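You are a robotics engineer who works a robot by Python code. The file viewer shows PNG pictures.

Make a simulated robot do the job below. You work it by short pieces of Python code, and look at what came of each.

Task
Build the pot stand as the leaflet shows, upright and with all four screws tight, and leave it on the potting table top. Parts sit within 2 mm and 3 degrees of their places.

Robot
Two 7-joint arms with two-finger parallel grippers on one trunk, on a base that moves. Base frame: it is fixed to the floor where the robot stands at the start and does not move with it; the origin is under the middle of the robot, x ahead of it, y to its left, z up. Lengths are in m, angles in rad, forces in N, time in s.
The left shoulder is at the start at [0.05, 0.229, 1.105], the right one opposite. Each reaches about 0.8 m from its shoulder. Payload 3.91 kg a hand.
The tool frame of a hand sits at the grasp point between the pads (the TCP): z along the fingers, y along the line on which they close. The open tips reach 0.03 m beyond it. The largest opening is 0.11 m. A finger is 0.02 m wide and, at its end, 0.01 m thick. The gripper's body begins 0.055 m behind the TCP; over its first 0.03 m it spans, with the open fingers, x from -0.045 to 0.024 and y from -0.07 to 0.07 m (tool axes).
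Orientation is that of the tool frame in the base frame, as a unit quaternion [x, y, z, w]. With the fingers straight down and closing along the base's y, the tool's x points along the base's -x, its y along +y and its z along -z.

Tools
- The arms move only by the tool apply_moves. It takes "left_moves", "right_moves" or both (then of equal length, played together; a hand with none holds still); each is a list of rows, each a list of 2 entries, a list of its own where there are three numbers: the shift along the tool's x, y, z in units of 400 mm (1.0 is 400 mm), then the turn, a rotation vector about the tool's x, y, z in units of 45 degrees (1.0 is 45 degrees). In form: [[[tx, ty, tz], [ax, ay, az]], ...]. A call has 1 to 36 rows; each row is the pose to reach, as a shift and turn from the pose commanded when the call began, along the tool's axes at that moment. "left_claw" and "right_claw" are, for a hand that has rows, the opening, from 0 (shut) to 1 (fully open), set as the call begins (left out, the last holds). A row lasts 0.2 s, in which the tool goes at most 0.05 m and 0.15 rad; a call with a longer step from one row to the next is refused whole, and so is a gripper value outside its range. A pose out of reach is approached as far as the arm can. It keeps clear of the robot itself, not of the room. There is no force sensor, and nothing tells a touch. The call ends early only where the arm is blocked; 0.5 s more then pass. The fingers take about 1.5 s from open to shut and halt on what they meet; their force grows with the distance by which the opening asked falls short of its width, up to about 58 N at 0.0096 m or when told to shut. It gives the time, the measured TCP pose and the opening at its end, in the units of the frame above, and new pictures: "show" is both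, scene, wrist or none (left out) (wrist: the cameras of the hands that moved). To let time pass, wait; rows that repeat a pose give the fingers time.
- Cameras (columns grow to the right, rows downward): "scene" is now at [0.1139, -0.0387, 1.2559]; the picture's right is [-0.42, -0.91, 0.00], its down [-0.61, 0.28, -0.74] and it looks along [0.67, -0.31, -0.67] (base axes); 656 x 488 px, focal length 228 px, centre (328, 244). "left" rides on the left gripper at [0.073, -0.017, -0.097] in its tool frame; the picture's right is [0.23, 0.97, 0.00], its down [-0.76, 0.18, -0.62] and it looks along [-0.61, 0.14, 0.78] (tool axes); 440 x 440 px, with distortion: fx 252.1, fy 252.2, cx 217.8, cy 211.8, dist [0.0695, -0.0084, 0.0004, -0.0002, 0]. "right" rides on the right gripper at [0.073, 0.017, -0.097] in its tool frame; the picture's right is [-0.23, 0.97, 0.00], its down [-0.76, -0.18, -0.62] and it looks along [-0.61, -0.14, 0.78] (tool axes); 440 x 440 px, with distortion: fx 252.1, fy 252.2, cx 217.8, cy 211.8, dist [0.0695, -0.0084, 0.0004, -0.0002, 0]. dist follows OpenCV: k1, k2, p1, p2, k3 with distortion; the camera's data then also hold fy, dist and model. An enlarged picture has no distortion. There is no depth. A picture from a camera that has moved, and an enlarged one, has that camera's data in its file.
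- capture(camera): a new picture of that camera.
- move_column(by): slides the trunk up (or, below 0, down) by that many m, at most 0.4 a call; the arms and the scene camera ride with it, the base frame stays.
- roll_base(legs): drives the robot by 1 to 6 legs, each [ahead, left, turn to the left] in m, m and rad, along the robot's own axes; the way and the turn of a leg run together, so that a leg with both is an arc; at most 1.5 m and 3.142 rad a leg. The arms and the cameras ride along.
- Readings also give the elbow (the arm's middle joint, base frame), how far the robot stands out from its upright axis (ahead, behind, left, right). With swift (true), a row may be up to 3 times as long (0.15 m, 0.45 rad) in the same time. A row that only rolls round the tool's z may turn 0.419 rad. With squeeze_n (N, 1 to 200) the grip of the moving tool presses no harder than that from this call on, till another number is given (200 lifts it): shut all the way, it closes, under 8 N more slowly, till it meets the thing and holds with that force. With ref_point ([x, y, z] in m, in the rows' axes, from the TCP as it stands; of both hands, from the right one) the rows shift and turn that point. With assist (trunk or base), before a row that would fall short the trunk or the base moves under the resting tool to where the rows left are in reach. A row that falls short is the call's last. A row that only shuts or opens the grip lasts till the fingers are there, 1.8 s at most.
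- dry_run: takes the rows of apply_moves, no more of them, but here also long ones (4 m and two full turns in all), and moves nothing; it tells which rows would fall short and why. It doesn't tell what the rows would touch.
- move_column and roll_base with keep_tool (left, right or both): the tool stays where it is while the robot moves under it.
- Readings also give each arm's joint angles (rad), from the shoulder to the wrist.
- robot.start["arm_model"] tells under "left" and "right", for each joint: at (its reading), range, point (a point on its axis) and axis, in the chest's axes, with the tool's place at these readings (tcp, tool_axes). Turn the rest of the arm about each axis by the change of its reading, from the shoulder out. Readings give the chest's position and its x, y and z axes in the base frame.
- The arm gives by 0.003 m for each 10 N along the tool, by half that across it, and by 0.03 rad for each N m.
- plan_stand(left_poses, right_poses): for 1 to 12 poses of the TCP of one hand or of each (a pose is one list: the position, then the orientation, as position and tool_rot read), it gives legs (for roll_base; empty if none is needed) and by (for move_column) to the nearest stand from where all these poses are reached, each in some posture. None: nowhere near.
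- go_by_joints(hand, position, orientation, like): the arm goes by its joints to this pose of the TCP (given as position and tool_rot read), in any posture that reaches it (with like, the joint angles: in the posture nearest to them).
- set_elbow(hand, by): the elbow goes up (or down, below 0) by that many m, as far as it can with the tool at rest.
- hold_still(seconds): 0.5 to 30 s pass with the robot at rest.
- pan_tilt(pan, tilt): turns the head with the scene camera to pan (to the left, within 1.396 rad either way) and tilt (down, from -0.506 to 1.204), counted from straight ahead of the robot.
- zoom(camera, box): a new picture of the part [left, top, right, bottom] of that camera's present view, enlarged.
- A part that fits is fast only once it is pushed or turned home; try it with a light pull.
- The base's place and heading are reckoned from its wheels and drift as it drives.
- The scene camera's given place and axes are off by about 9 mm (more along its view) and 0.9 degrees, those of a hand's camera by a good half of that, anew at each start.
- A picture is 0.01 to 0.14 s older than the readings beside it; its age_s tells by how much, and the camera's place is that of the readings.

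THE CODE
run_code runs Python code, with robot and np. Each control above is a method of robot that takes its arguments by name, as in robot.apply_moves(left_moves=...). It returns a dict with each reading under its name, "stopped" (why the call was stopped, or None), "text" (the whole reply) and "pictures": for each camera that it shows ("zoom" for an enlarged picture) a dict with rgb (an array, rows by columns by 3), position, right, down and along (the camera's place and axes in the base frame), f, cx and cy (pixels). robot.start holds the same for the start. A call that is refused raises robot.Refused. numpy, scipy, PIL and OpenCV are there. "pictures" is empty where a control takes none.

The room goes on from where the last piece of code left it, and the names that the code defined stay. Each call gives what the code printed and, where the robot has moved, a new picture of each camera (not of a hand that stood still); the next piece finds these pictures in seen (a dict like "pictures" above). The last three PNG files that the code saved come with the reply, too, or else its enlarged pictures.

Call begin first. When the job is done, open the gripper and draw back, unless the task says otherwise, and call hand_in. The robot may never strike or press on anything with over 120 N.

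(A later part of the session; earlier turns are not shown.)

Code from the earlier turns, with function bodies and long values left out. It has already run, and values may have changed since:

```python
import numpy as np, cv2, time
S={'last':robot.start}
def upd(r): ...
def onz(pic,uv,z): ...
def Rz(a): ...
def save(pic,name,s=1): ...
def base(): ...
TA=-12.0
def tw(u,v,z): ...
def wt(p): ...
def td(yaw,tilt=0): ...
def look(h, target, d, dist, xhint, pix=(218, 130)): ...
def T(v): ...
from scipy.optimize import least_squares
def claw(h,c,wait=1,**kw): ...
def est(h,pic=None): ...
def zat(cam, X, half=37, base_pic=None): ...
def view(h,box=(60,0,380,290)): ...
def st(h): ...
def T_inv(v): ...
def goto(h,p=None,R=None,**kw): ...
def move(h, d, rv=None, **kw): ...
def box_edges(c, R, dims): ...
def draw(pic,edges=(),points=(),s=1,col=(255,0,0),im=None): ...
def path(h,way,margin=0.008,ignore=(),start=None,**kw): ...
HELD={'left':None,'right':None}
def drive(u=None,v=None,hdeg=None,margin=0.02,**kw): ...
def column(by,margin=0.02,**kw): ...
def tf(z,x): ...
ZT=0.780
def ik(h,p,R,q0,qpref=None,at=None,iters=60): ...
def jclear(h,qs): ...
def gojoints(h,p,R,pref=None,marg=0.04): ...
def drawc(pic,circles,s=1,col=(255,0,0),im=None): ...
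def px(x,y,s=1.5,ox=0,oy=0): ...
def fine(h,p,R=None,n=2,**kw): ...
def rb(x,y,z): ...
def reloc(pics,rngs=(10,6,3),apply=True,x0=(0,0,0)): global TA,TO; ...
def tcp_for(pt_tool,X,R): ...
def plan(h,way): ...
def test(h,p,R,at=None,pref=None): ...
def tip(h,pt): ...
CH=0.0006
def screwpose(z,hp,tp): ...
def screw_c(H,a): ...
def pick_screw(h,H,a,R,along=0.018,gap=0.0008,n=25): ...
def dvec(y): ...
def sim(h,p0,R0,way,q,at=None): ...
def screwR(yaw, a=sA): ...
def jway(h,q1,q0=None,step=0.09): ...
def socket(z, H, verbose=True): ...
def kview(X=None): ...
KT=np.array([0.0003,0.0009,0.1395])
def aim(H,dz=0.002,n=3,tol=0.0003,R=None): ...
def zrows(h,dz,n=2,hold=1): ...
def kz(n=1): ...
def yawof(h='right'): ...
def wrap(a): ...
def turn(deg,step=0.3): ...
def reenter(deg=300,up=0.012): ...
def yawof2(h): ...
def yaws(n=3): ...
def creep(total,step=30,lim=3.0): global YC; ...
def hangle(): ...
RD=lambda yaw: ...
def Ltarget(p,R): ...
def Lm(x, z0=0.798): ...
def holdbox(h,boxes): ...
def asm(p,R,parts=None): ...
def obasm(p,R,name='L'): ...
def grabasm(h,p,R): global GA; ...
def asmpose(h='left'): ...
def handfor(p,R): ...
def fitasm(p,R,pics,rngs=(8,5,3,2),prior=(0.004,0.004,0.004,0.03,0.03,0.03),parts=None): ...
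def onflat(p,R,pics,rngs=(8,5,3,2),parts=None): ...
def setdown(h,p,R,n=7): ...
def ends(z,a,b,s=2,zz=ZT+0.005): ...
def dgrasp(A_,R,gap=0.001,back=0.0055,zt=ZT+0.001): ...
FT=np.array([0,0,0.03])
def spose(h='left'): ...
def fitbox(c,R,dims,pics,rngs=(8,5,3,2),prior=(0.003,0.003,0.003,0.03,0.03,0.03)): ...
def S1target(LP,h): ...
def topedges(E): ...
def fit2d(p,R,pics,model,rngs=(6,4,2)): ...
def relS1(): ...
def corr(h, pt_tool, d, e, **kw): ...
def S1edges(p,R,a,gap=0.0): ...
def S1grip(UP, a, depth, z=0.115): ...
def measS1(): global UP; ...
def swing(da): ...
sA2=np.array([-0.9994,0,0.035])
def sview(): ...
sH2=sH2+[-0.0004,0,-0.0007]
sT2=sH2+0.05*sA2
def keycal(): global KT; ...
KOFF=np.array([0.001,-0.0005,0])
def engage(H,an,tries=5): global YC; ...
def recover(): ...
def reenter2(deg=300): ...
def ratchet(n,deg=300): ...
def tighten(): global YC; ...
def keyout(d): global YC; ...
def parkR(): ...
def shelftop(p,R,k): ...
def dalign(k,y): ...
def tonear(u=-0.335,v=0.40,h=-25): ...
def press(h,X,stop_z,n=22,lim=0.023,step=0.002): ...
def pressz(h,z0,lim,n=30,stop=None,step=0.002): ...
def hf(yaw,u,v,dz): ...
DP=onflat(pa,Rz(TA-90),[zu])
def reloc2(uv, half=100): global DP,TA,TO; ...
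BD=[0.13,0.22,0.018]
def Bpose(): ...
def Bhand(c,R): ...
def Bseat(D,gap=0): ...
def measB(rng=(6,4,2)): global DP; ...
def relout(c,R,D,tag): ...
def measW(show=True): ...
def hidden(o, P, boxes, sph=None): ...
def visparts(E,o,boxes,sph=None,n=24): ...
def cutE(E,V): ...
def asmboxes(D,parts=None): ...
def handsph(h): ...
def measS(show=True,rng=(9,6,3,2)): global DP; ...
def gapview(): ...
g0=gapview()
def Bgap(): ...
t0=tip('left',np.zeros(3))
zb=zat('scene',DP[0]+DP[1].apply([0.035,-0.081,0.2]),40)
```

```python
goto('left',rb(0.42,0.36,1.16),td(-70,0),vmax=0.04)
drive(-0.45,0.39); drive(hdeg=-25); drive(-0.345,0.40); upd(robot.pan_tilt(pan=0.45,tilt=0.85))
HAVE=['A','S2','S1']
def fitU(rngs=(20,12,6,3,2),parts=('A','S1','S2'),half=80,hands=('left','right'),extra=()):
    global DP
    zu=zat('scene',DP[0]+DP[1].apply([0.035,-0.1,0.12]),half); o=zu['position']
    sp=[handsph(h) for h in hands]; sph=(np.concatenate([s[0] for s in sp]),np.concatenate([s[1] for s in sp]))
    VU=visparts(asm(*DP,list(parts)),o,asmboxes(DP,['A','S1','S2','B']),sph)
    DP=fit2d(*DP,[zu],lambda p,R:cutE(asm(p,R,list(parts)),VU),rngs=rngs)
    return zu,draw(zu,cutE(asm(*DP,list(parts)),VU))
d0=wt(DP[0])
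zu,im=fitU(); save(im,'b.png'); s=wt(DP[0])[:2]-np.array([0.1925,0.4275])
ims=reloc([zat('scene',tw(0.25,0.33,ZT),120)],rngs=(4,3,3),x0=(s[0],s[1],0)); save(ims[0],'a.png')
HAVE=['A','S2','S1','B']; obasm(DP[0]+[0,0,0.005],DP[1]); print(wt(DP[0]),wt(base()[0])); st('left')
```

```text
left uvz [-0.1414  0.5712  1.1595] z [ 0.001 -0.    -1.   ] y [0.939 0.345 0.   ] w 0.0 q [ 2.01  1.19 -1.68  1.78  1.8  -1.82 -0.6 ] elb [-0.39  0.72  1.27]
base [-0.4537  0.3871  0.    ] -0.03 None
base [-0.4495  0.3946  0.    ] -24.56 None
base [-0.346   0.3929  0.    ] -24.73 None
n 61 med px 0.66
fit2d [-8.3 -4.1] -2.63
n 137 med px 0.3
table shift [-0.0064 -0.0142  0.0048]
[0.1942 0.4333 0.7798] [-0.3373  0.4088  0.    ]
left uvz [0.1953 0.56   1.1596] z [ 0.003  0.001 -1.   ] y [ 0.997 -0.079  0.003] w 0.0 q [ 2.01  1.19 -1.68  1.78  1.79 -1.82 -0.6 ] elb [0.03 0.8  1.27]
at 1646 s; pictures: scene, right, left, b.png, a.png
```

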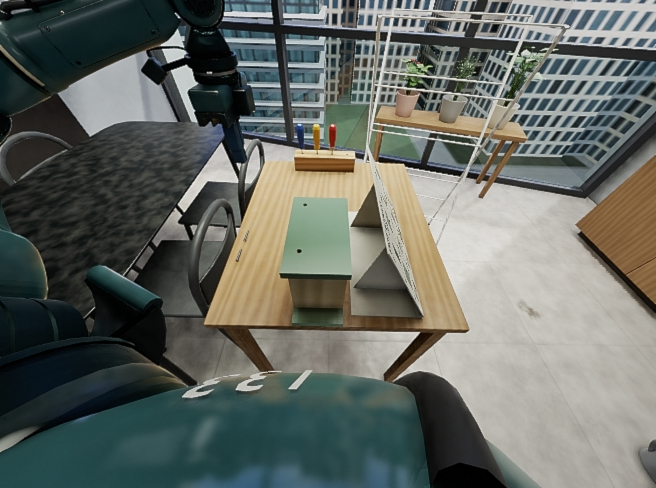

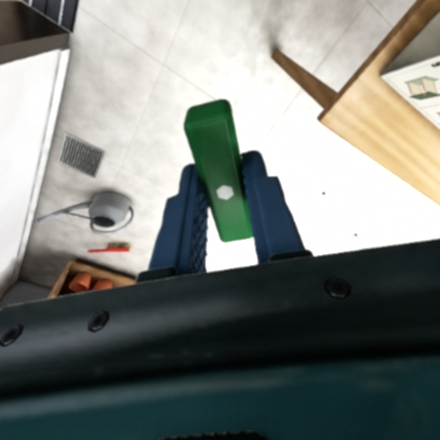

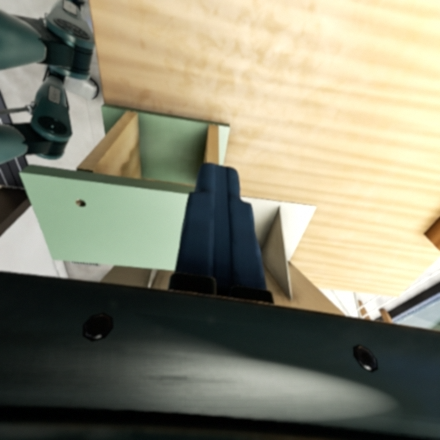

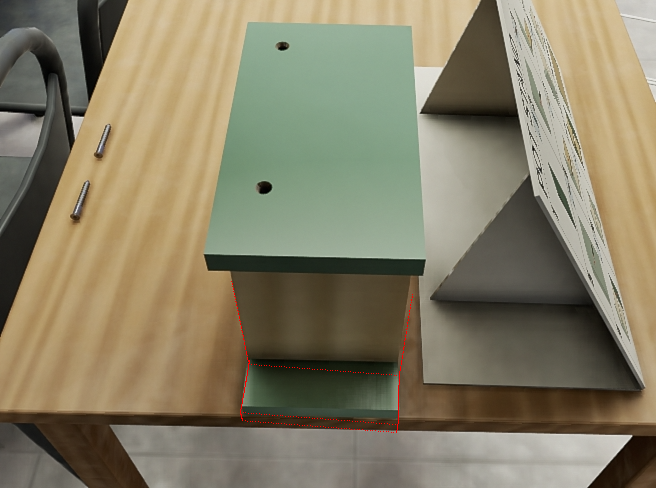

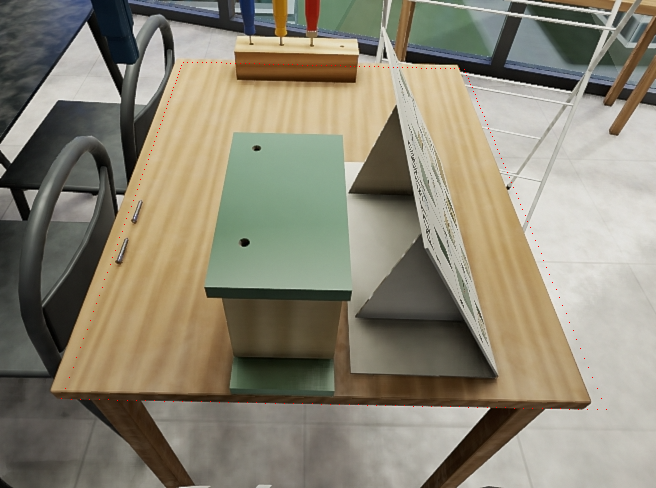

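```python
zt_=zat('scene',tw(0.25,0.33,ZT),120); save(zt_['rgb'],'c.png')
def relclick(pic,pts):
    A=np.array([wt(onz(pic,uv,ZT))[:2] for uv,_ in pts]);B=np.array([b for _,b in pts])
    f=lambda x:(B@np.array([[np.cos(x[2]),np.sin(x[2])],[-np.sin(x[2]),np.cos(x[2])]])+x[:2]-A).ravel()
    x=least_squares(f,np.zeros(3)).x; print('click',x,f(x).round(4)); return x
ims=reloc([zt_],rngs=(4,3,3),x0=(0.013,0.016,-0.005)); save(ims[0],'a.png')
zu=zat('scene',tw(0.09,0.39,0.93),80)
c0=tw(0.1115,0.3925,0.7803+0.227+0.005)
cB,RB=fit2d(c0,Rz(TA-90.4),[zu],lambda p,R:box_edges(p,R,np.array(BD)-CH),rngs=(16,8,4,2)); print(wt(cB))
DP=(cB-RB.apply([0.035,-0.081,0.232]),RB); print(wt(DP[0]))
save(draw(zu,asm(*DP,['A','S1'])+box_edges(cB,RB,np.array(BD)-CH)),'b.png'); obasm(DP[0]+[0,0,0.005],DP[1])
```

```text
n 193 med px 0.59
table shift [0.0096 0.0145 0.0001]
n 148 med px 0.32
fit2d [-1.6  0.8] 0.17
[0.1099 0.3933 1.0123]
[0.1911 0.428  0.7803]
at 1646 s; pictures: c.png, a.png, b.png
```

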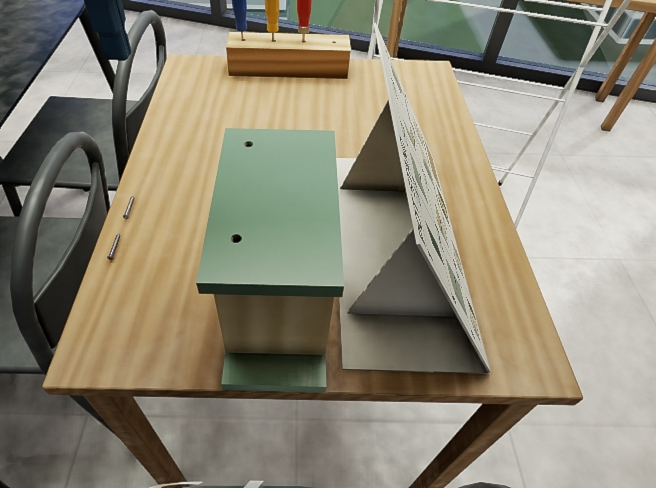

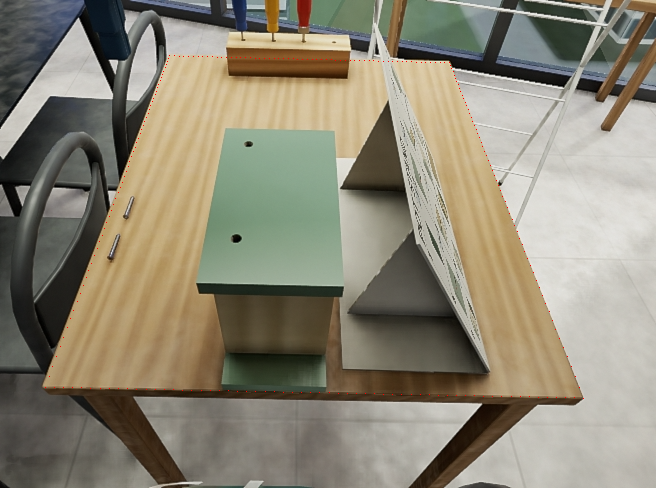

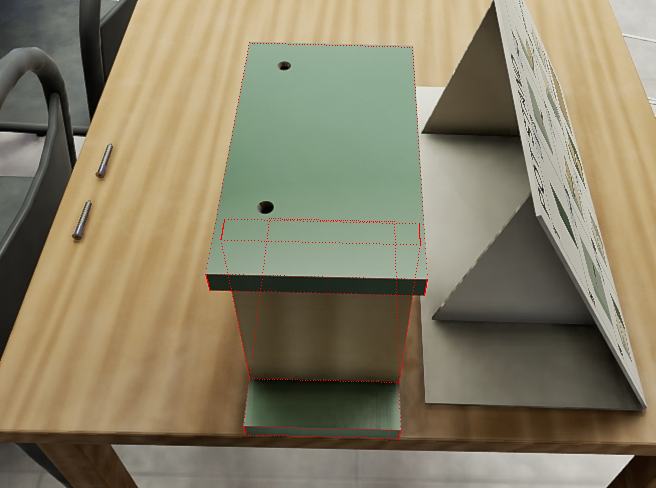

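```python
R=td(-90,0); ZB=DP[0][2]+0.236
Xp=DP[0]+DP[1].apply([0.068,-0.07,0.236])
path('left',[(tcp_for(FT,Xp+[0,0,0.07],R),R)],vmax=0.04)
fine('left',tcp_for(FT,Xp+[0,0,0.010],R),R,vmax=0.015,ignore=('L',))
g=pressz('left',ZB,0.018,n=16)
move('left',[0,0,g+0.015],vmax=0.012,quiet=True,hold=1,margin=-1)
```

```text
left uvz [0.1196 0.3604 1.1173] z [-0.004  0.004 -1.   ] y [ 1.     0.001 -0.004] w 0.0 q [ 1.91  0.72 -1.7   1.82  1.84 -1.6  -0.05] elb [0.09 0.66 1.29]
left uvz [0.121  0.3597 1.0573] z [ 0.008  0.003 -1.   ] y [1.    0.001 0.008] w 0.0 q [ 1.8   0.74 -1.75  1.87  1.72 -1.5  -0.02] elb [0.09 0.66 1.26]
0 [0.1207 0.36   1.0247] above 8.4 give -0.5
1 [0.1208 0.3599 1.0224] above 6.1 give -0.8
2 [0.1203 0.3605 1.0218] above 5.5 give 0.6
3 [0.1203 0.3599 1.0214] above 5.1 give 2.2
4 [0.1201 0.3595 1.0207] above 4.4 give 3.5
5 [0.1208 0.3595 1.0203] above 4.0 give 5.1
6 [0.1209 0.3594 1.0201] above 3.8 give 6.9
7 [0.1205 0.3596 1.019 ] above 2.7 give 7.8
8 [0.1207 0.3597 1.019 ] above 2.7 give 9.8
9 [0.1202 0.3594 1.0184] above 2.1 give 11.2
10 [0.1209 0.36   1.0176] above 1.3 give 12.4
11 [0.1207 0.3592 1.0172] above 0.9 give 14.0
12 [0.1209 0.3596 1.0164] above 0.1 give 15.2
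13 [0.121  0.3598 1.0158] above -0.5 give 16.6
14 [0.1204 0.3596 1.0154] above -0.9 give 18.2
at 1659 s; pictures: scene, left
```

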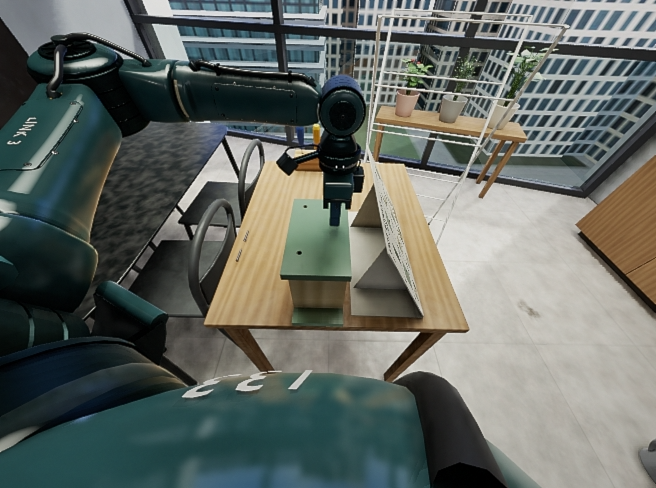

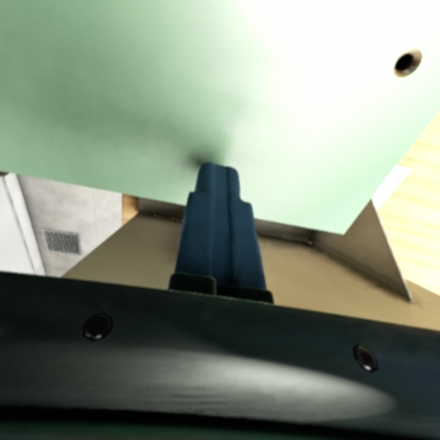

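```python
for y in (0,-0.14):
    Xp=DP[0]+DP[1].apply([0.066,y,0.236])
    goto('left',tcp_for(FT,Xp+[0,0,0.015],R),R,vmax=0.03,quiet=True,margin=-1)
    fine('left',tcp_for(FT,Xp+[0,0,0.004],R),R,vmax=0.012,margin=-1)
    g=pressz('left',ZB,0.0155,n=14,step=0.0025)
    move('left',[0,0,g+0.015],vmax=0.012,quiet=True,hold=1,margin=-1)
obasm(*DP)
move('left',[0,0,0.04],vmax=0.03,quiet=True,margin=-1)
# look at the joint from the rear side, camera level with the seam
p,Rl=look('left',DP[0]+DP[1].apply([-0.03,-0.07,0.218]),T([0.25,-1,-0.12]),0.20,[0,0,1],pix=(218,80))
print(wt(p),T_inv(Rl.apply([0,0,1]))); plan('left',[(tw(0.12,0.56,1.12),td(-90,20)),(p,Rl)])
```

```text
left uvz [0.1911 0.3631 1.0501] z [-0.007 -0.007 -1.   ] y [ 1.    -0.001 -0.007] w 0.0 q [ 1.75  0.71 -1.75  1.6   1.71 -1.5  -0.26] elb [0.1  0.65 1.26]
0 [0.1912 0.3621 1.0181] above 1.8 give 0.6
1 [0.1916 0.3625 1.0153] above -1.0 give 0.4
2 [0.1916 0.3625 1.0154] above -0.9 give 2.9
3 [0.1912 0.3634 1.0156] above -0.7 give 5.7
4 [0.1913 0.3634 1.0157] above -0.6 give 8.3
5 [0.1915 0.363  1.0149] above -1.4 give 9.9
6 [0.192  0.363  1.0147] above -1.6 give 12.3
7 [0.1919 0.3631 1.0151] above -1.2 give 15.1
8 [0.1916 0.3628 1.0151] above -1.2 give 17.7
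left uvz [0.0507 0.3618 1.0498] z [ 0.002  0.002 -1.   ] y [ 1.    -0.     0.002] w 0.0 q [ 1.8   0.74 -1.74  2.1   1.7  -1.47  0.21] elb [0.09 0.66 1.27]
0 [0.0513 0.3626 1.0181] above 1.8 give 1.0
1 [0.051  0.3621 1.0157] above -0.6 give 1.1
2 [0.0511 0.3624 1.0155] above -0.8 give 3.4
3 [0.051  0.3624 1.0157] above -0.6 give 6.1
4 [0.0505 0.3627 1.0152] above -1.1 give 8.1
5 [0.0508 0.3622 1.0151] above -1.2 give 10.5
6 [0.0508 0.3622 1.0152] above -1.1 give 13.1
7 [0.0506 0.3625 1.0148] above -1.5 give 15.1
8 [0.0509 0.3621 1.0154] above -0.9 give 18.3
[0.0857 0.5483 0.9557] [ 0.2853 -0.9557  0.0729]
  end q [ 2.34  2.33 -2.57  1.93 -0.34  0.88 -2.06] min margin 0.0 elb [-0.23  0.85  1.06]
left hand would fall short: row 12, 13, 14, 15, 16, 17, 18, 19, 20, 21, 22, 23, 24, 25, 26, 27, 28, 29 (row 12: joint 4 at its end (1 is at the shoulder); short by 0.003 m and 0.052 rad; another posture of the arm reaches the last pose; with assist the robot l {'chair': (0.048, 'hand'), 'L': (0.054, 'finger')}
at 1677 s; pictures: scene, left
```

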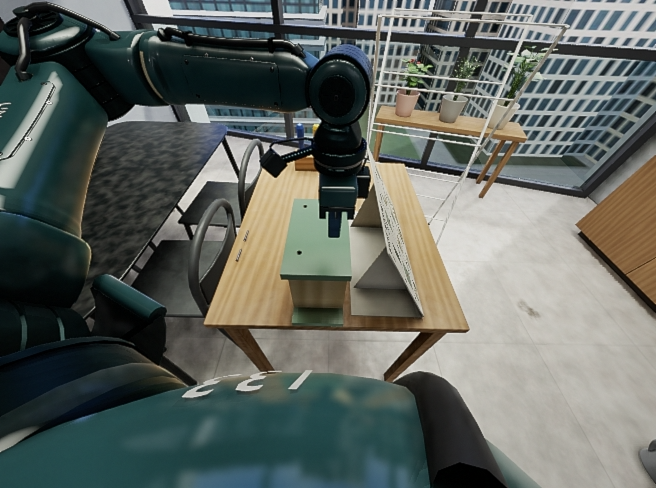

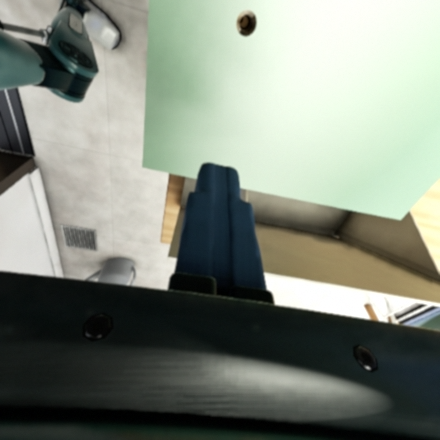

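```python
Rl=td(-90,30); p=tw(0.13,0.53,0.965)
way=[(tw(0.12,0.55,1.11),td(-90,10)),(p,Rl)]
plan('left',way)
```

```text
end q [ 1.62  1.55 -1.91  2.06  1.8  -0.91 -0.78] min margin 0.34 elb [-0.05  0.85  1.21]
every row is in reach {'L': (0.054, 'finger')}
at 1677 s; pictures: scene
```

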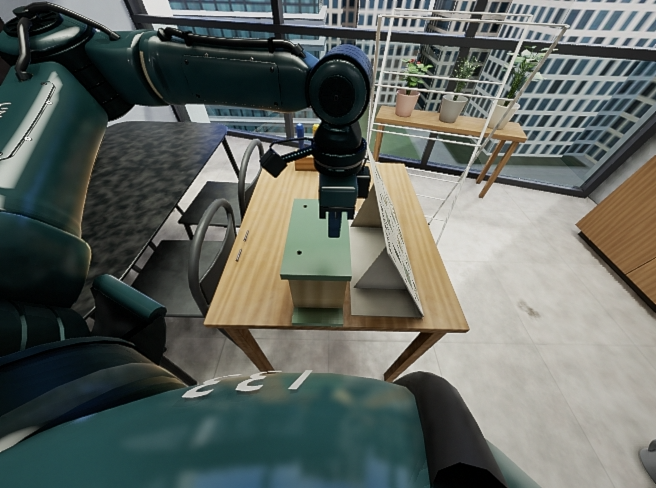

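```python
path('left',way,vmax=0.04,hold=1)
ims=[]
for y in (-0.14,0):
    z=zat('left',DP[0]+DP[1].apply([-0.03,y,0.218]),30); ims.append(np.clip((z['rgb']/255.)**0.75*275,0,255).astype(np.uint8))
save(np.concatenate(ims,1),'a.png')
```

```text
clear {'L': (0.054, 'finger')}
left uvz [0.1293 0.5295 0.9668] z [ 0.001 -0.498 -0.867] y [1.    0.002 0.001] w 0.0 q [ 1.51  1.55 -1.81  2.06  1.79 -0.9  -0.77] elb [-0.05  0.86  1.21]
at 1680 s; pictures: scene, left, a.png
```

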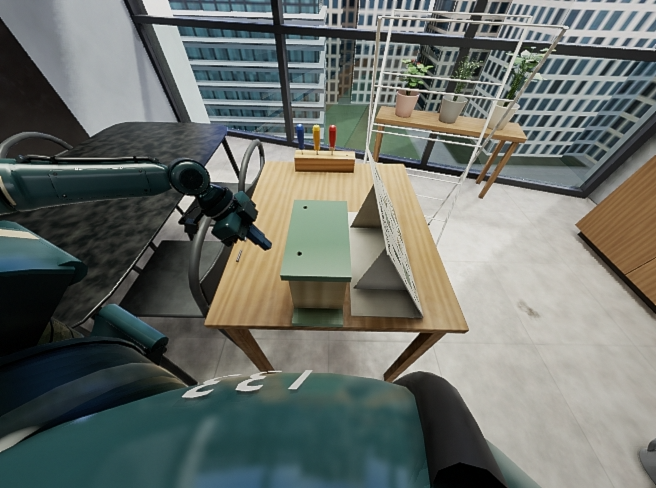

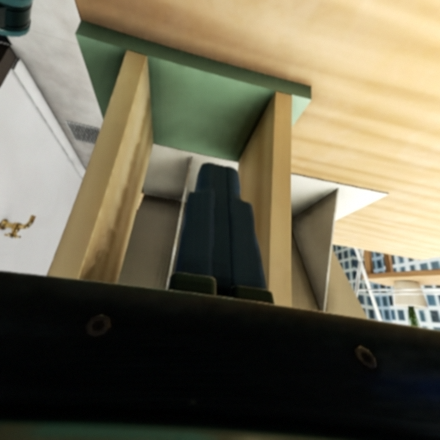

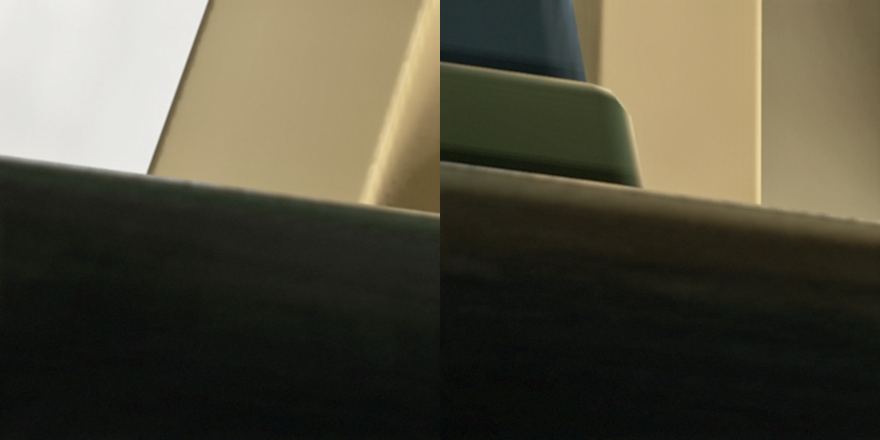

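```python
move('left',[0,0,0.055],vmax=0.03,hold=1,quiet=True)
ims=[]
for y in (-0.14,0):
    z=zat('left',DP[0]+DP[1].apply([-0.03,y,0.218]),30); ims.append(np.clip((z['rgb']/255.)**0.75*275,0,255).astype(np.uint8))
save(np.concatenate(ims,1),'a.png')
```

```text
at 1682 s; pictures: scene, left, a.png
```

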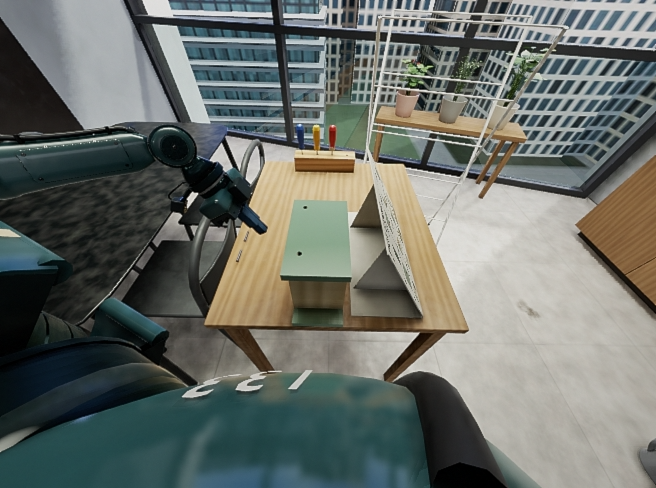

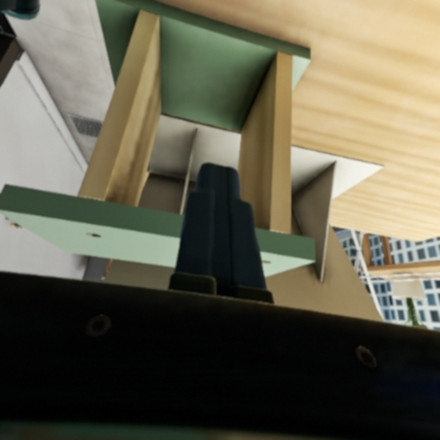

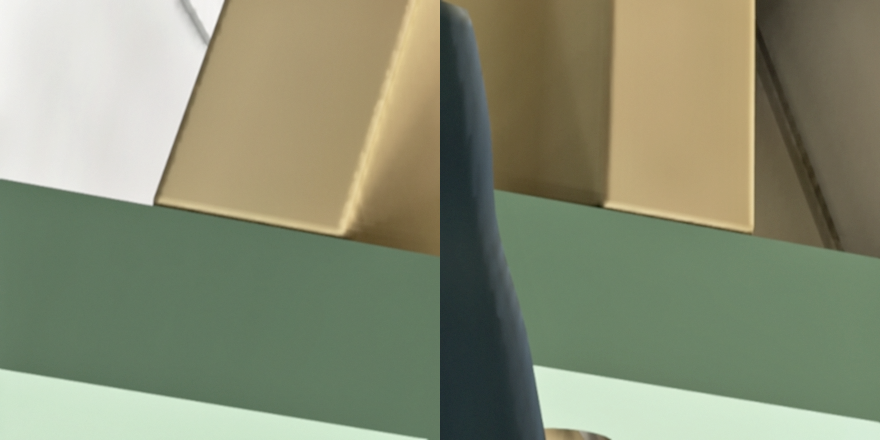

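```python
HF=DP[0]+DP[1].apply([0,0,0.236]); HN=DP[0]+DP[1].apply([0,-0.14,0.236]); print(wt(HF),wt(HN)); print(sH2,sA2,sT2, KOFF)
qL=np.array(S['last']['left_joint angles']); qR=np.array(S['last']['right_joint angles'])
for at in ((-0.335,0.40,-25,1.25),(-0.36,0.50,0,1.25),(-0.35,0.47,-10,1.25)):
    print('== ',at)
    for H_ in (HF,HN):
        print(' key',test('right',tcp_for(KT,H_+[0,0,0.028],td(0,0)),td(0,0),at=at,pref=qR)[:3], test('right',tcp_for(KT,H_+[0,0,0.0],td(0,0)),td(0,0),at=at,pref=qR)[3])
    for H_,yaws_ in ((HF,(-65,-80)),(HN,(-20,-38,-65))):
        for yw in yaws_:
            Rr=screwR(yw,sA2); print(' ins',yw,test('left',tcp_for(sT2,H_-[0,0,0.020],Rr),Rr,at=at,pref=[1.5,1.3,-1.9,2.0,0,-0.8,-1]))
```

```text
[0.1911 0.428  1.0163] [0.0511 0.4286 1.0163]
[0.0139 0.     0.0248] [-0.9994  0.      0.035 ] [-0.0361  0.      0.0266] [ 0.001  -0.0005  0.    ]
==  (-0.335, 0.4, -25, 1.25)
 key (array([ 1.72, -0.4 , -1.85,  0.03, -1.21,  1.94, -3.  ]), 'err 0.278', 'm 0.00') {'L': (-0.002, 'held')}
 key (array([ 2.06, -0.33, -1.66,  1.22, -1.06,  1.51, -2.06]), 'err 0.000', 'm 0.07') {'L': (-0.002, 'held')}
 ins -65 (array([ 1.49,  1.39, -2.25,  2.  , -1.87, -0.63, -0.08]), 'err 0.000', 'm 0.32', {'L': (0.006, 'finger')})
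 ins -80 (array([ 1.62,  1.32, -2.36,  1.81, -2.36, -0.78,  0.43]), 'err 0.000', 'm 0.20', {'L': (0.006, 'finger')})
 ins -20 (array([ 0.65,  0.92, -1.89,  2.5 , -1.13, -1.83, -1.47]), 'err 0.000', 'm 0.01', {'L': (0.006, 'finger')})
 ins -38 (array([ 0.96,  1.18, -2.22,  2.51, -1.22, -1.45, -1.21]), 'err 0.004', 'm 0.00', {'L': (0.006, 'finger')})
 ins -65 (array([ 1.17,  1.53, -2.22,  2.38, -1.74, -0.73, -0.58]), 'err 0.000', 'm 0.13', {'L': (0.006, 'finger')})
==  (-0.36, 0.5, 0, 1.25)
 key (array([ 1.96,  0.23, -1.84,  1.11, -1.16,  1.59, -2.31]), 'err 0.000', 'm 0.42') {'L': (-0.002, 'held')}
 key (array([ 2.09,  0.47, -1.79,  1.79, -1.12,  1.5 , -1.89]), 'err 0.000', 'm 0.51') {'L': (-0.002, 'held')}
 ins -65 (array([ 1.56,  0.36, -2.27,  1.5 , -1.53, -0.67, -0.  ]), 'err 0.000', 'm 0.30', {'L': (0.006, 'finger')})
 ins -80 (array([ 1.61,  0.24, -2.44,  1.26, -1.92, -0.9 ,  0.5 ]), 'err 0.000', 'm 0.13', {'L': (0.006, 'finger')})
 ins -20 (array([ 1.12,  0.2 , -1.99,  2.06, -0.59, -1.67, -1.37]), 'err 0.000', 'm 0.34', {'L': (0.006, 'finger')})
 ins -38 (array([ 1.17,  0.42, -2.  ,  2.13, -0.71, -1.22, -1.3 ]), 'err 0.000', 'm 0.38', {'L': (0.006, 'finger')})
 ins -65 (array([ 1.25,  0.63, -1.96,  2.02, -1.18, -0.52, -0.82]), 'err 0.000', 'm 0.49', {'L': (0.006, 'finger')})
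==  (-0.35, 0.47, -10, 1.25)
 key (array([ 1.92, -0.13, -1.8 ,  0.79, -1.13,  1.62, -2.43]), 'err 0.000', 'm 0.27') {'L': (-0.002, 'held')}
 key (array([ 2.05,  0.17, -1.74,  1.6 , -1.09,  1.48, -1.95]), 'err 0.000', 'm 0.52') {'L': (-0.002, 'held')}
 ins -65 (array([ 1.55,  0.73, -2.25,  1.75, -1.54, -0.66, -0.16]), 'err 0.000', 'm 0.31', {'L': (0.006, 'finger')})
 ins -80 (array([ 1.65,  0.61, -2.43,  1.53, -1.97, -0.84,  0.36]), 'err 0.000', 'm 0.13', {'L': (0.006, 'finger')})
 ins -20 (array([ 0.96,  0.46, -1.92,  2.25, -0.77, -1.75, -1.47]), 'err 0.000', 'm 0.26', {'L': (0.006, 'finger')})
 ins -38 (array([ 1.11,  0.68, -2.05,  2.31, -0.83, -1.34, -1.31]), 'err 0.000', 'm 0.20', {'L': (0.006, 'finger')})
 ins -65 (array([ 1.27,  0.93, -2.07,  2.2 , -1.26, -0.65, -0.83]), 'err 0.000', 'm 0.31', {'L': (0.006, 'finger')})
at 1682 s; pictures: none, as the robot has not moved
```

```python
R=td(0,0)
way=[(tw(0.20,0.60,1.02),td(-50,10)),(tw(0.30,0.648,0.93),R),(tw(0.32,0.650,0.86),R)]
plan('left',way)
path('left',way,vmax=0.04,claw=0.2,hold=1)
z=view('left',(120,20,320,220)); save(cv2.resize(z['rgb'],None,fx=2,fy=2,interpolation=cv2.INTER_CUBIC),'a.png')
```

```text
end q [ 1.32  1.02 -1.77  1.    1.69 -1.16  0.4 ] min margin 0.42 elb [0.06 0.74 1.17]
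every row is in reach {'L': (0.059, 'finger')}
clear {'L': (0.058, 'finger')}
left uvz [0.3201 0.6504 0.8578] z [ 0.005 -0.004 -1.   ] y [-0.001  1.    -0.004] w 0.0222 q [ 1.28  1.01 -1.72  0.99  1.66 -1.15  0.4 ] elb [0.06 0.74 1.17]
at 1685 s; pictures: scene, left, a.png
```

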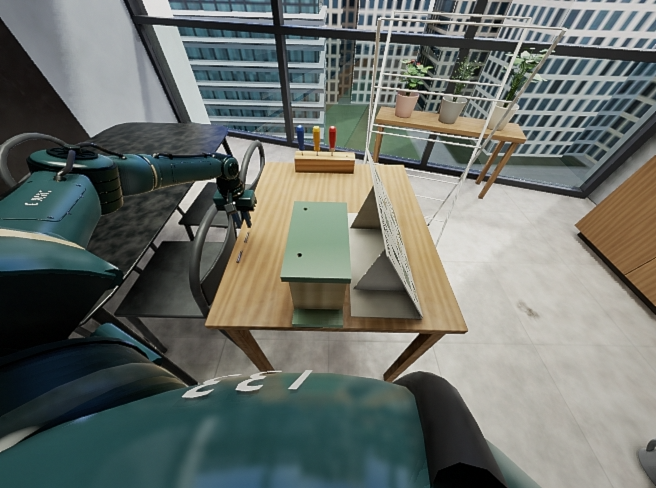

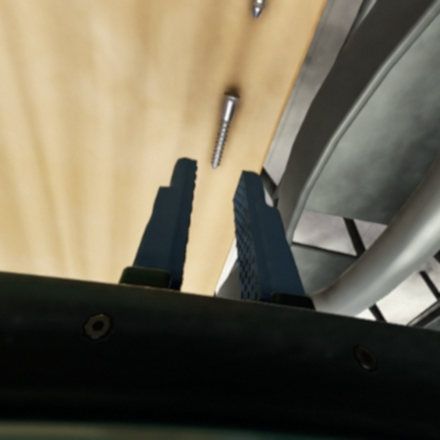

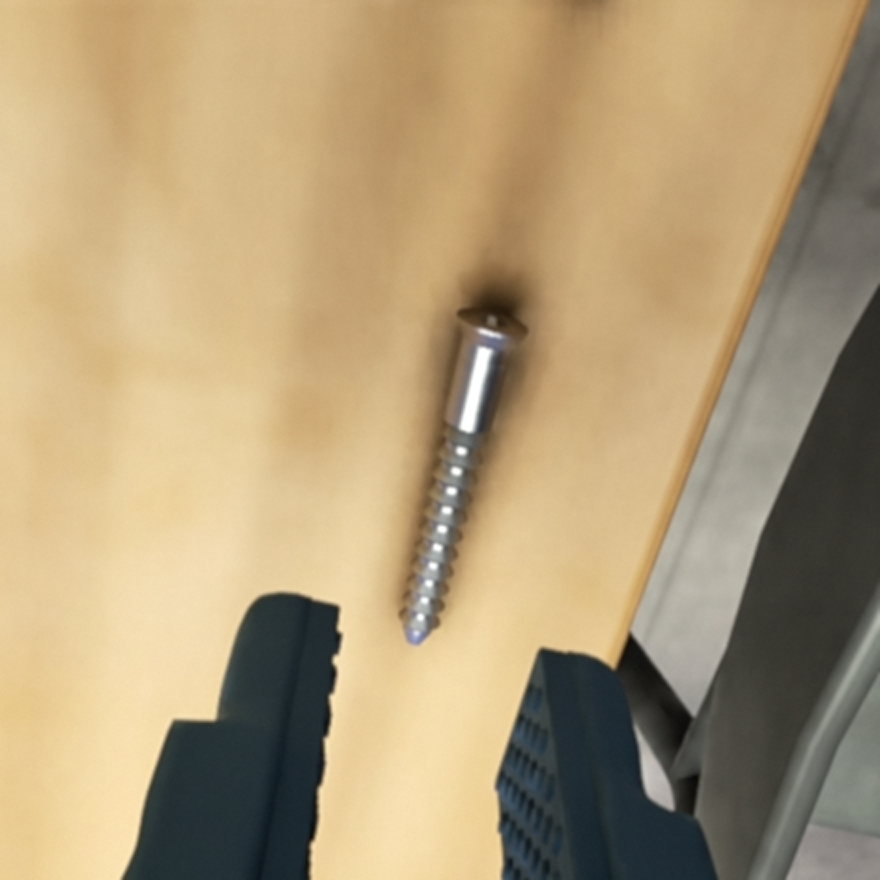

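```python
Hs,a_s,Ls=screwpose(z,px(492,322,2),px(415,641,2)); yw=np.degrees(np.arctan2(*T_inv(a_s)[1::-1])); print(wt(Hs),T_inv(a_s),Ls,yw)
inh=pick_screw('left',Hs,a_s,td(yw,0),along=0.0145,n=30); print(inh)
def screwview(H_=None,A_=None):
    z=view('left',(160,90,280,210)); p,R=z['tcp']; H_=sH2 if H_ is None else H_; A_=sA2 if A_ is None else A_
    return z,drawc(z,screw_c(p+R.apply(H_),R.apply(A_)),s=2)
z,im=screwview(); save(im,'a.png')
```

```text
[0.288  0.6524 0.785 ] [ 0.9994  0.0116 -0.032 ] 0.04994143384801113 0.6631849357226729
left uvz [0.3025 0.6519 0.8213] z [ 0.002 -0.004 -1.   ] y [-0.01   1.    -0.004] w 0.0222 q [ 1.2   1.02 -1.72  1.02  1.66 -1.07  0.43] elb [0.05 0.74 1.15]
w 0.0059
w 0.0059
(array([ 0.0138, -0.0004,  0.0254]), array([-0.9994,  0.0017,  0.034 ]))
at 1691 s; pictures: scene, left, a.png
```

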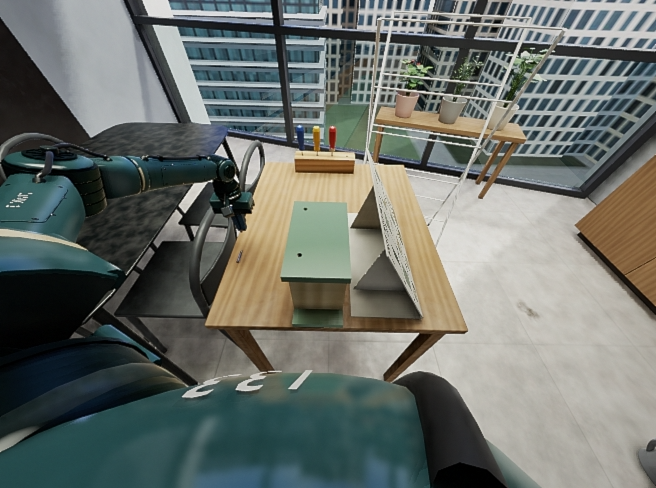

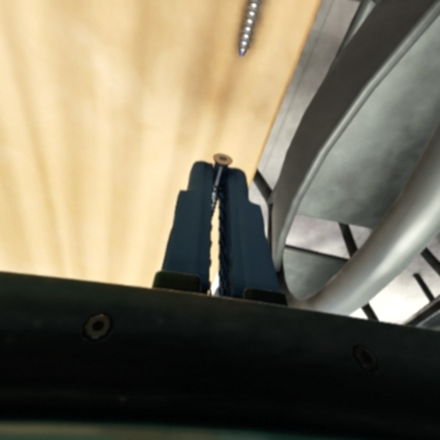

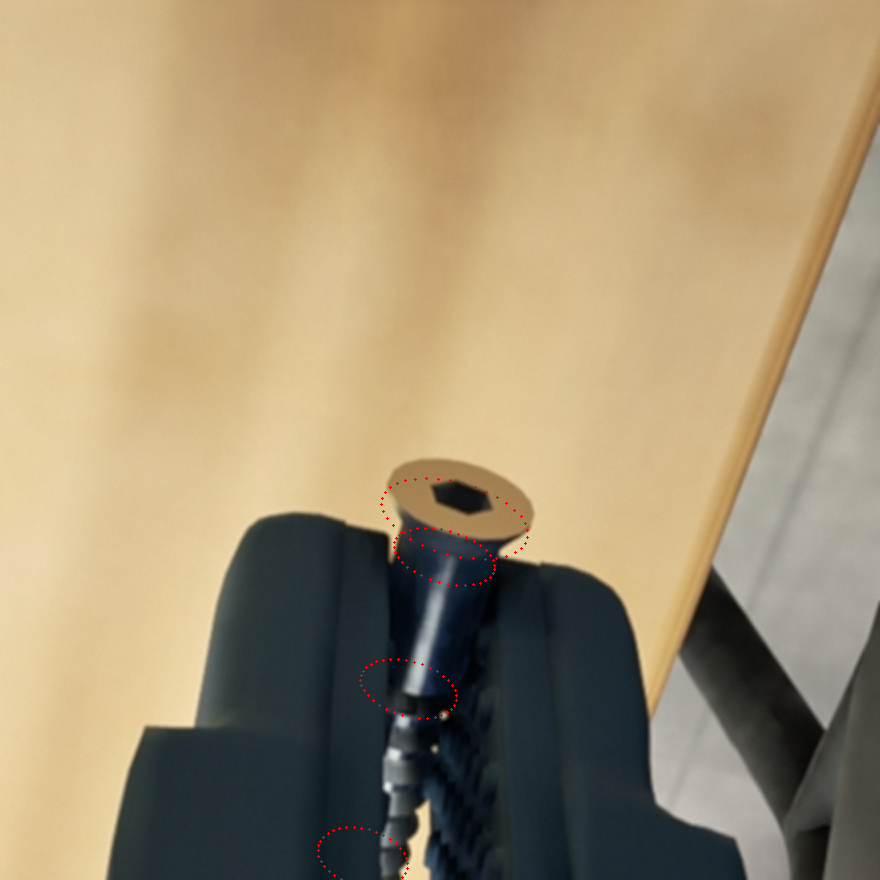

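```python
sH3=np.array([0.0149,0,0.0254]); sT3=sH3+0.05*sA2
path('left',[(tw(0.26,0.62,1.0),td(0,0)),(tw(0.17,0.55,1.14),td(-25,0))],vmax=0.04)
drive(-0.42,0.42); drive(hdeg=0); drive(-0.36,0.50); upd(robot.pan_tilt(pan=-0.1,tilt=0.8))
def fitbox4(rngs=(16,8,4,2),pics=(),parts=('B',)):
    global DP
    zu=zat('scene',DP[0]+DP[1].apply([0.035,-0.09,0.16]),75); o=zu['position']
    DP=fit2d(*DP,[zu],lambda p,R:asm(p,R,['B']),rngs=rngs)
    sp=[handsph(h) for h in ('left','right')]; sph=(np.concatenate([s[0] for s in sp]),np.concatenate([s[1] for s in sp]))
    VU=visparts(asm(*DP),o,asmboxes(DP),sph)
    DP=fit2d(*DP,[zu],lambda p,R:cutE(asm(p,R),VU),rngs=(3,2)); obasm(*DP)
    print('frame',wt(DP[0]),np.degrees(np.arctan2(*T_inv(DP[1].apply([1,0,0]))[1::-1])).round(2))
    return draw(zu,cutE(asm(*DP),VU))
save(fitbox4(),'b.png'); s=wt(DP[0])[:2]-np.array([0.1911,0.428])
ims=reloc([zat('scene',tw(0.25,0.33,ZT),125)],rngs=(5,4,3),x0=(s[0],s[1],0)); save(ims[0],'a.png'); obasm(*DP); print(wt(DP[0]),wt(base()[0])); st('left')
```

```text
left uvz [0.1684 0.5495 1.1408] z [ 0.006 -0.001 -1.   ] y [0.421 0.907 0.002] w 0.0059 q [ 1.74  1.26 -1.43  1.9   1.72 -1.84  0.66] elb [0.02 0.8  1.25]
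base [-0.4206  0.424   0.    ] -25.13 None
base [-0.4206  0.4187  0.    ] -0.32 None
base [-0.3633  0.5053  0.    ] -0.03 None
n 178 med px 0.56
fit2d [ 0.1 -1.5] -0.21
n 368 med px 0.46
fit2d [ 0.1 -0.1] -0.02
frame [0.1913 0.4264 0.7803] -90.46
n 178 med px 0.94
table shift [-0.001   0.001  -0.0024]
[0.1913 0.4259 0.7803] [-0.3633  0.5038  0.    ]
left uvz [0.0406 0.8594 1.1398] z [ 0.005  0.002 -1.   ] y [-0.003  1.     0.002] w 0.0059 q [ 1.74  1.26 -1.43  1.9   1.72 -1.84  0.66] elb [-0.2   1.02  1.25]
at 1699 s; pictures: scene, right, left, b.png, a.png
```

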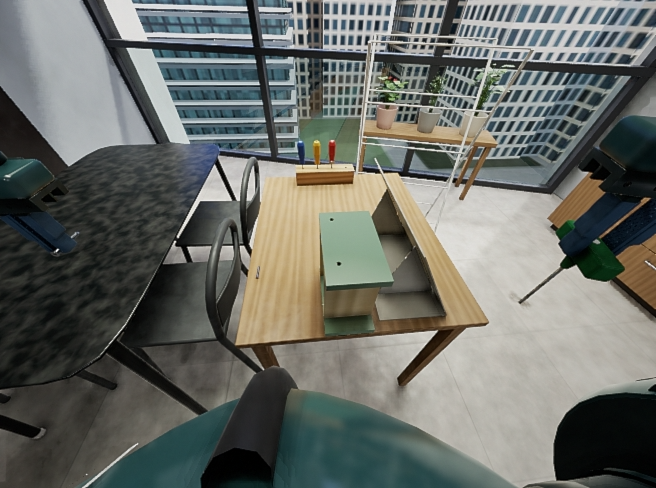

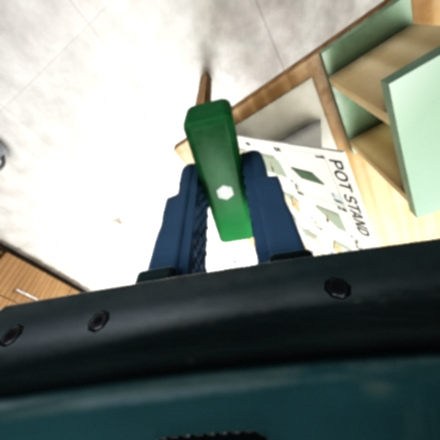

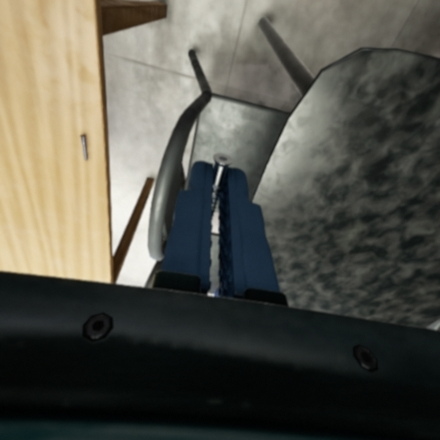

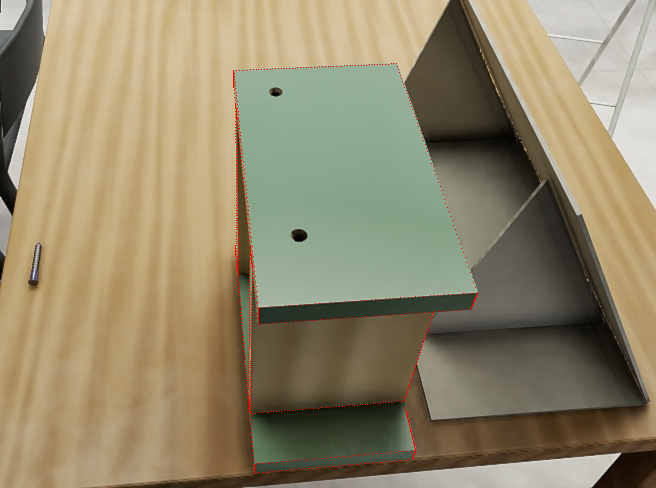

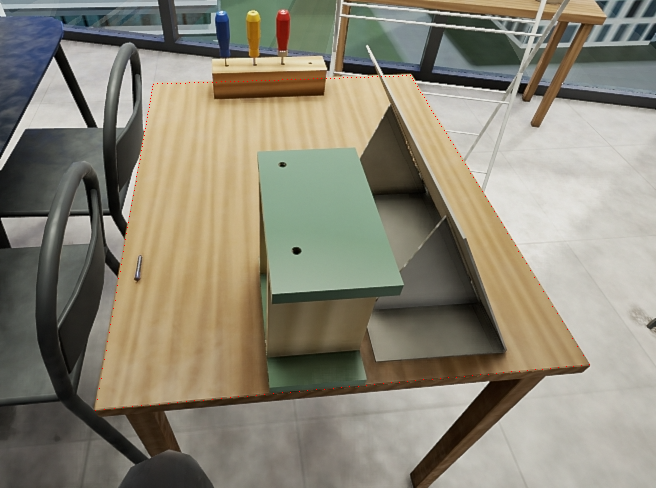

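```python
HF=DP[0]+DP[1].apply([0,0,0.236]); HN=DP[0]+DP[1].apply([0,-0.14,0.236])
Rr=screwR(-65,sA2); ph=tcp_for(sT3,HF+[0,0,0.02]-T(dvec(-65))*0.03,Rr)
way=[(tw(0.12,0.70,1.13),td(-60,10)),(tw(0.17,0.62,1.11),tf([0.7,-0.2,-0.6],[0.2,1,0.3])),(tw(0.17,0.54,1.11),tf([0.85,-0.5,-0.1],[0.2,0.5,1])),(ph,Rr)]
p0,R0=est('left'); qs=sim('left',p0,R0,way,np.array(S['last']['left_joint angles'])); plan('left',way)
```

```text
start [ 1.74  1.26 -1.43  1.9   1.72 -1.84  0.66] end [ 0.83  0.55 -1.05  1.7  -1.32  0.26 -0.84] margin 0.19 min|q6| 0.11 maxstep 0.37 err 0.000 {'L': (0.045, 'finger')}
  end q [ 0.61  0.38 -0.7   1.7  -1.62  0.53 -0.77] min margin 0.19 elb [-0.13  0.84  0.99]
every row is in reach {'L': (0.045, 'finger')}
at 1699 s; pictures: scene
```

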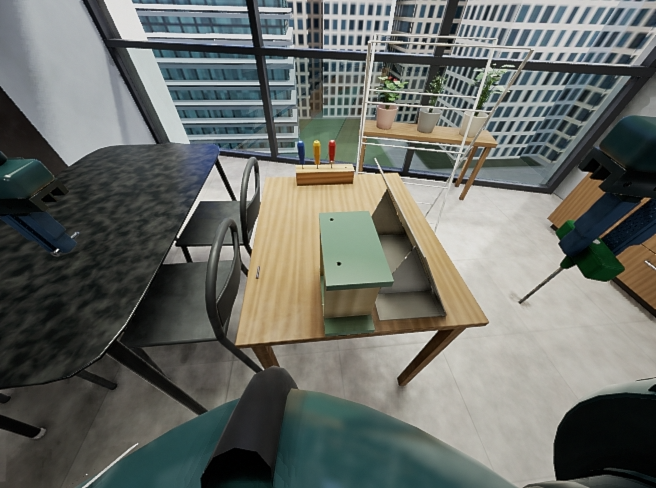

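```python
column(1.26-S['last']['chest position'][2])
ph=tcp_for(sT3,HF+[0,0,0.045]-T(dvec(-65))*0.09,Rr)
pref=[1.56,0.45,-2.2,1.6,-1.5,-0.7,0]
q,e=ik('left',ph,Rr,pref,pref); print(q.round(2),e)
q0=np.array(S['last']['left_joint angles']); print(jclear('left',q0+np.outer(np.linspace(0,1,30),q-q0)))
qs=sim('left',ph,Rr,[(tcp_for(sT3,HF+[0,0,0.01],Rr),Rr),(tcp_for(sT3,HF-[0,0,0.02],Rr),Rr)],q)
```

```text
chest 1.261 None {}
[ 1.68  0.68 -2.24  1.82 -1.65 -0.57  0.01] 2.0955000055363631e-16
({'L': (0.085,)}, array([[0.0396, 0.861 , 1.1758],
       [0.0595, 0.868 , 1.1684],
       [0.0791, 0.8749, 1.1629],
       [0.0984, 0.8815, 1.1596],
       [0.1174, 0.8872, 1.1583],
       [0.1359, 0.8918, 1.1591],
       [0.1539, 0.8948, 1.1617],
       [0.1711, 0.896 , 1.1661],
       [0.1875, 0.895 , 1.1719],
       [0.2029, 0.8917, 1.1789],
       [0.2172, 0.8858, 1.1867],
       [0.2301, 0.8773, 1.195 ],
       [0.2415, 0.8661, 1.2034],
       [0.2513, 0.8522, 1.2115],
       [0.2592, 0.8359, 1.2189],
       [0.2651, 0.8172, 1.2253],
       [0.2689, 0.7965, 1.2303],
       [0.2705, 0.7741, 1.2335],
       [0.2699, 0.7504, 1.2347],
       [0.267 , 0.7258, 1.2337],
       [0.2618, 0.7008, 1.2304],
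       [0.2545, 0.6758, 1.2245],
       [0.2451, 0.6514, 1.2162],
       [0.2339, 0.628 , 1.2053],
       [0.2211, 0.6061, 1.1921],
       [0.2068, 0.5861, 1.1766],
       [0.1915, 0.5683, 1.1591],
       [0.1754, 0.5531, 1.1399],
       [0.1589, 0.5406, 1.1192],
       [0.1423, 0.531 , 1.0973]]))
  start [ 1.68  0.68 -2.24  1.82 -1.65 -0.57  0.01] end [ 1.47  0.36 -2.18  1.46 -1.6  -0.62  0.  ] margin 0.34 min|q6| 0.57 maxstep 0.05 err 0.000 {'L': (0.005, 'finger')}
at 1701 s; pictures: scene, right, left
```

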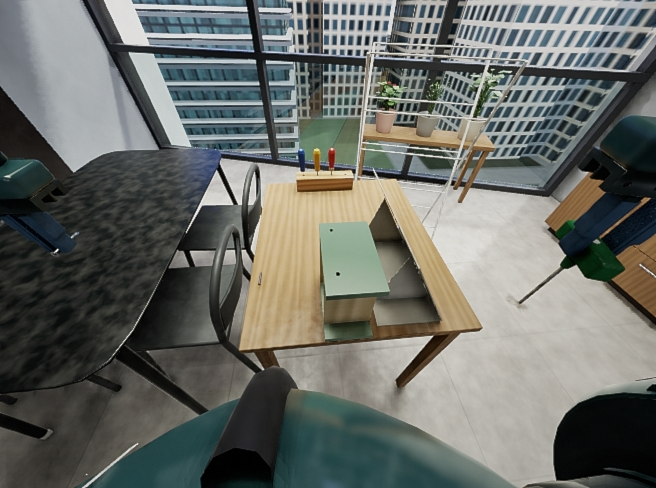

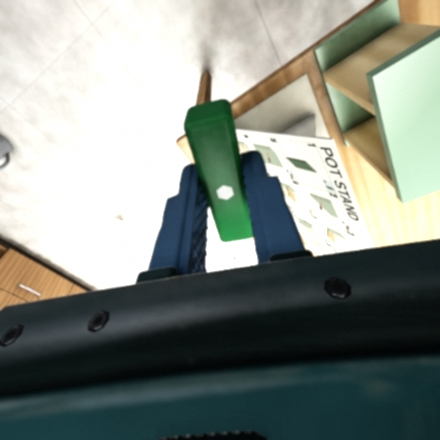

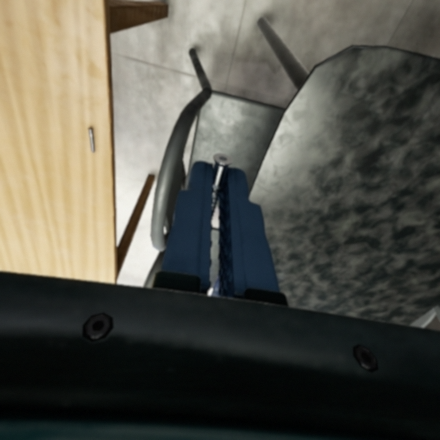

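```python
ph=tcp_for(sT3,HF+[0,0,0.085]-T(dvec(-65))*0.11,Rr)
r=gojoints('left',ph,Rr,pref=pref)
way=[(tcp_for(sT3,HF+[0,0,0.025],Rr),Rr),(tcp_for(sT3,HF+[0,0,0.006],Rr),Rr)]
plan('left',way)
```

```text
q [ 1.79  0.77 -2.25  1.91 -1.68 -0.51  0.08] {} tcp range [0.0396 0.5491 1.1373] [0.258  0.898  1.2695]
Traceback (most recent call last):
  File "code308", line 2, in <module>
    r=gojoints('left',ph,Rr,pref=pref)
  File "code57", line 51, in gojoints
    r=upd(robot.go_by_joints(hand=h,position=p.tolist(),orientation=R.as_quat().tolist(),like=q.tolist())); print(r['stopped']); st(h); return r
          ~~~~~~~~~~~~~~~~~~^^^^^^^^^^^^^^^^^^^^^^^^^^^^^^^^^^^^^^^^^^^^^^^^^^^^^^^^^^^^^^^^^^^^^^^^^^^^^
Refused: it found no way there; nothing moved
at 1701 s; pictures: scene
```

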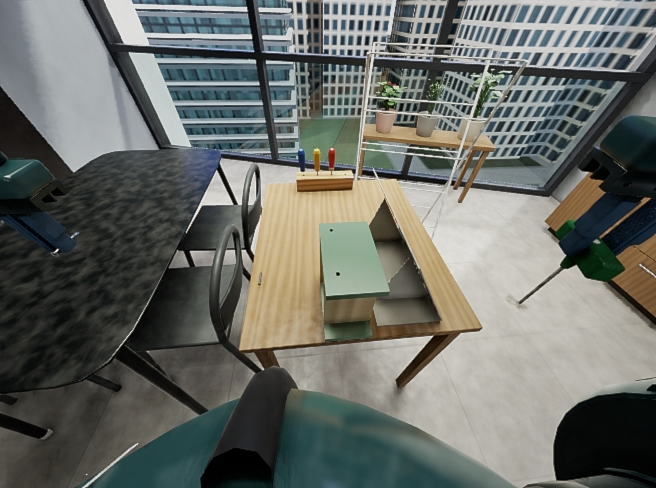

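```python
ph=tcp_for(sT3,HF+[0,0,0.045]-T(dvec(-65))*0.09,Rr)
q,e=ik('left',ph,Rr,pref,pref)
way=jway('left',q)
p0,R0=est('left'); qs=sim('left',p0,R0,way,np.array(S['last']['left_joint angles'])); plan('left',way)
```

```text
start [ 1.74  1.26 -1.43  1.9   1.72 -1.84  0.66] end [ 1.72  0.65 -2.3   1.82 -1.62 -0.61  0.01] margin 0.18 min|q6| 0.61 maxstep 0.04 err 0.000 {}
  end q [ 1.72  0.65 -2.3   1.82 -1.62 -0.61  0.01] min margin 0.18 elb [-0.06  0.91  1.28]
every row is in reach {}
at 1701 s; pictures: scene
```

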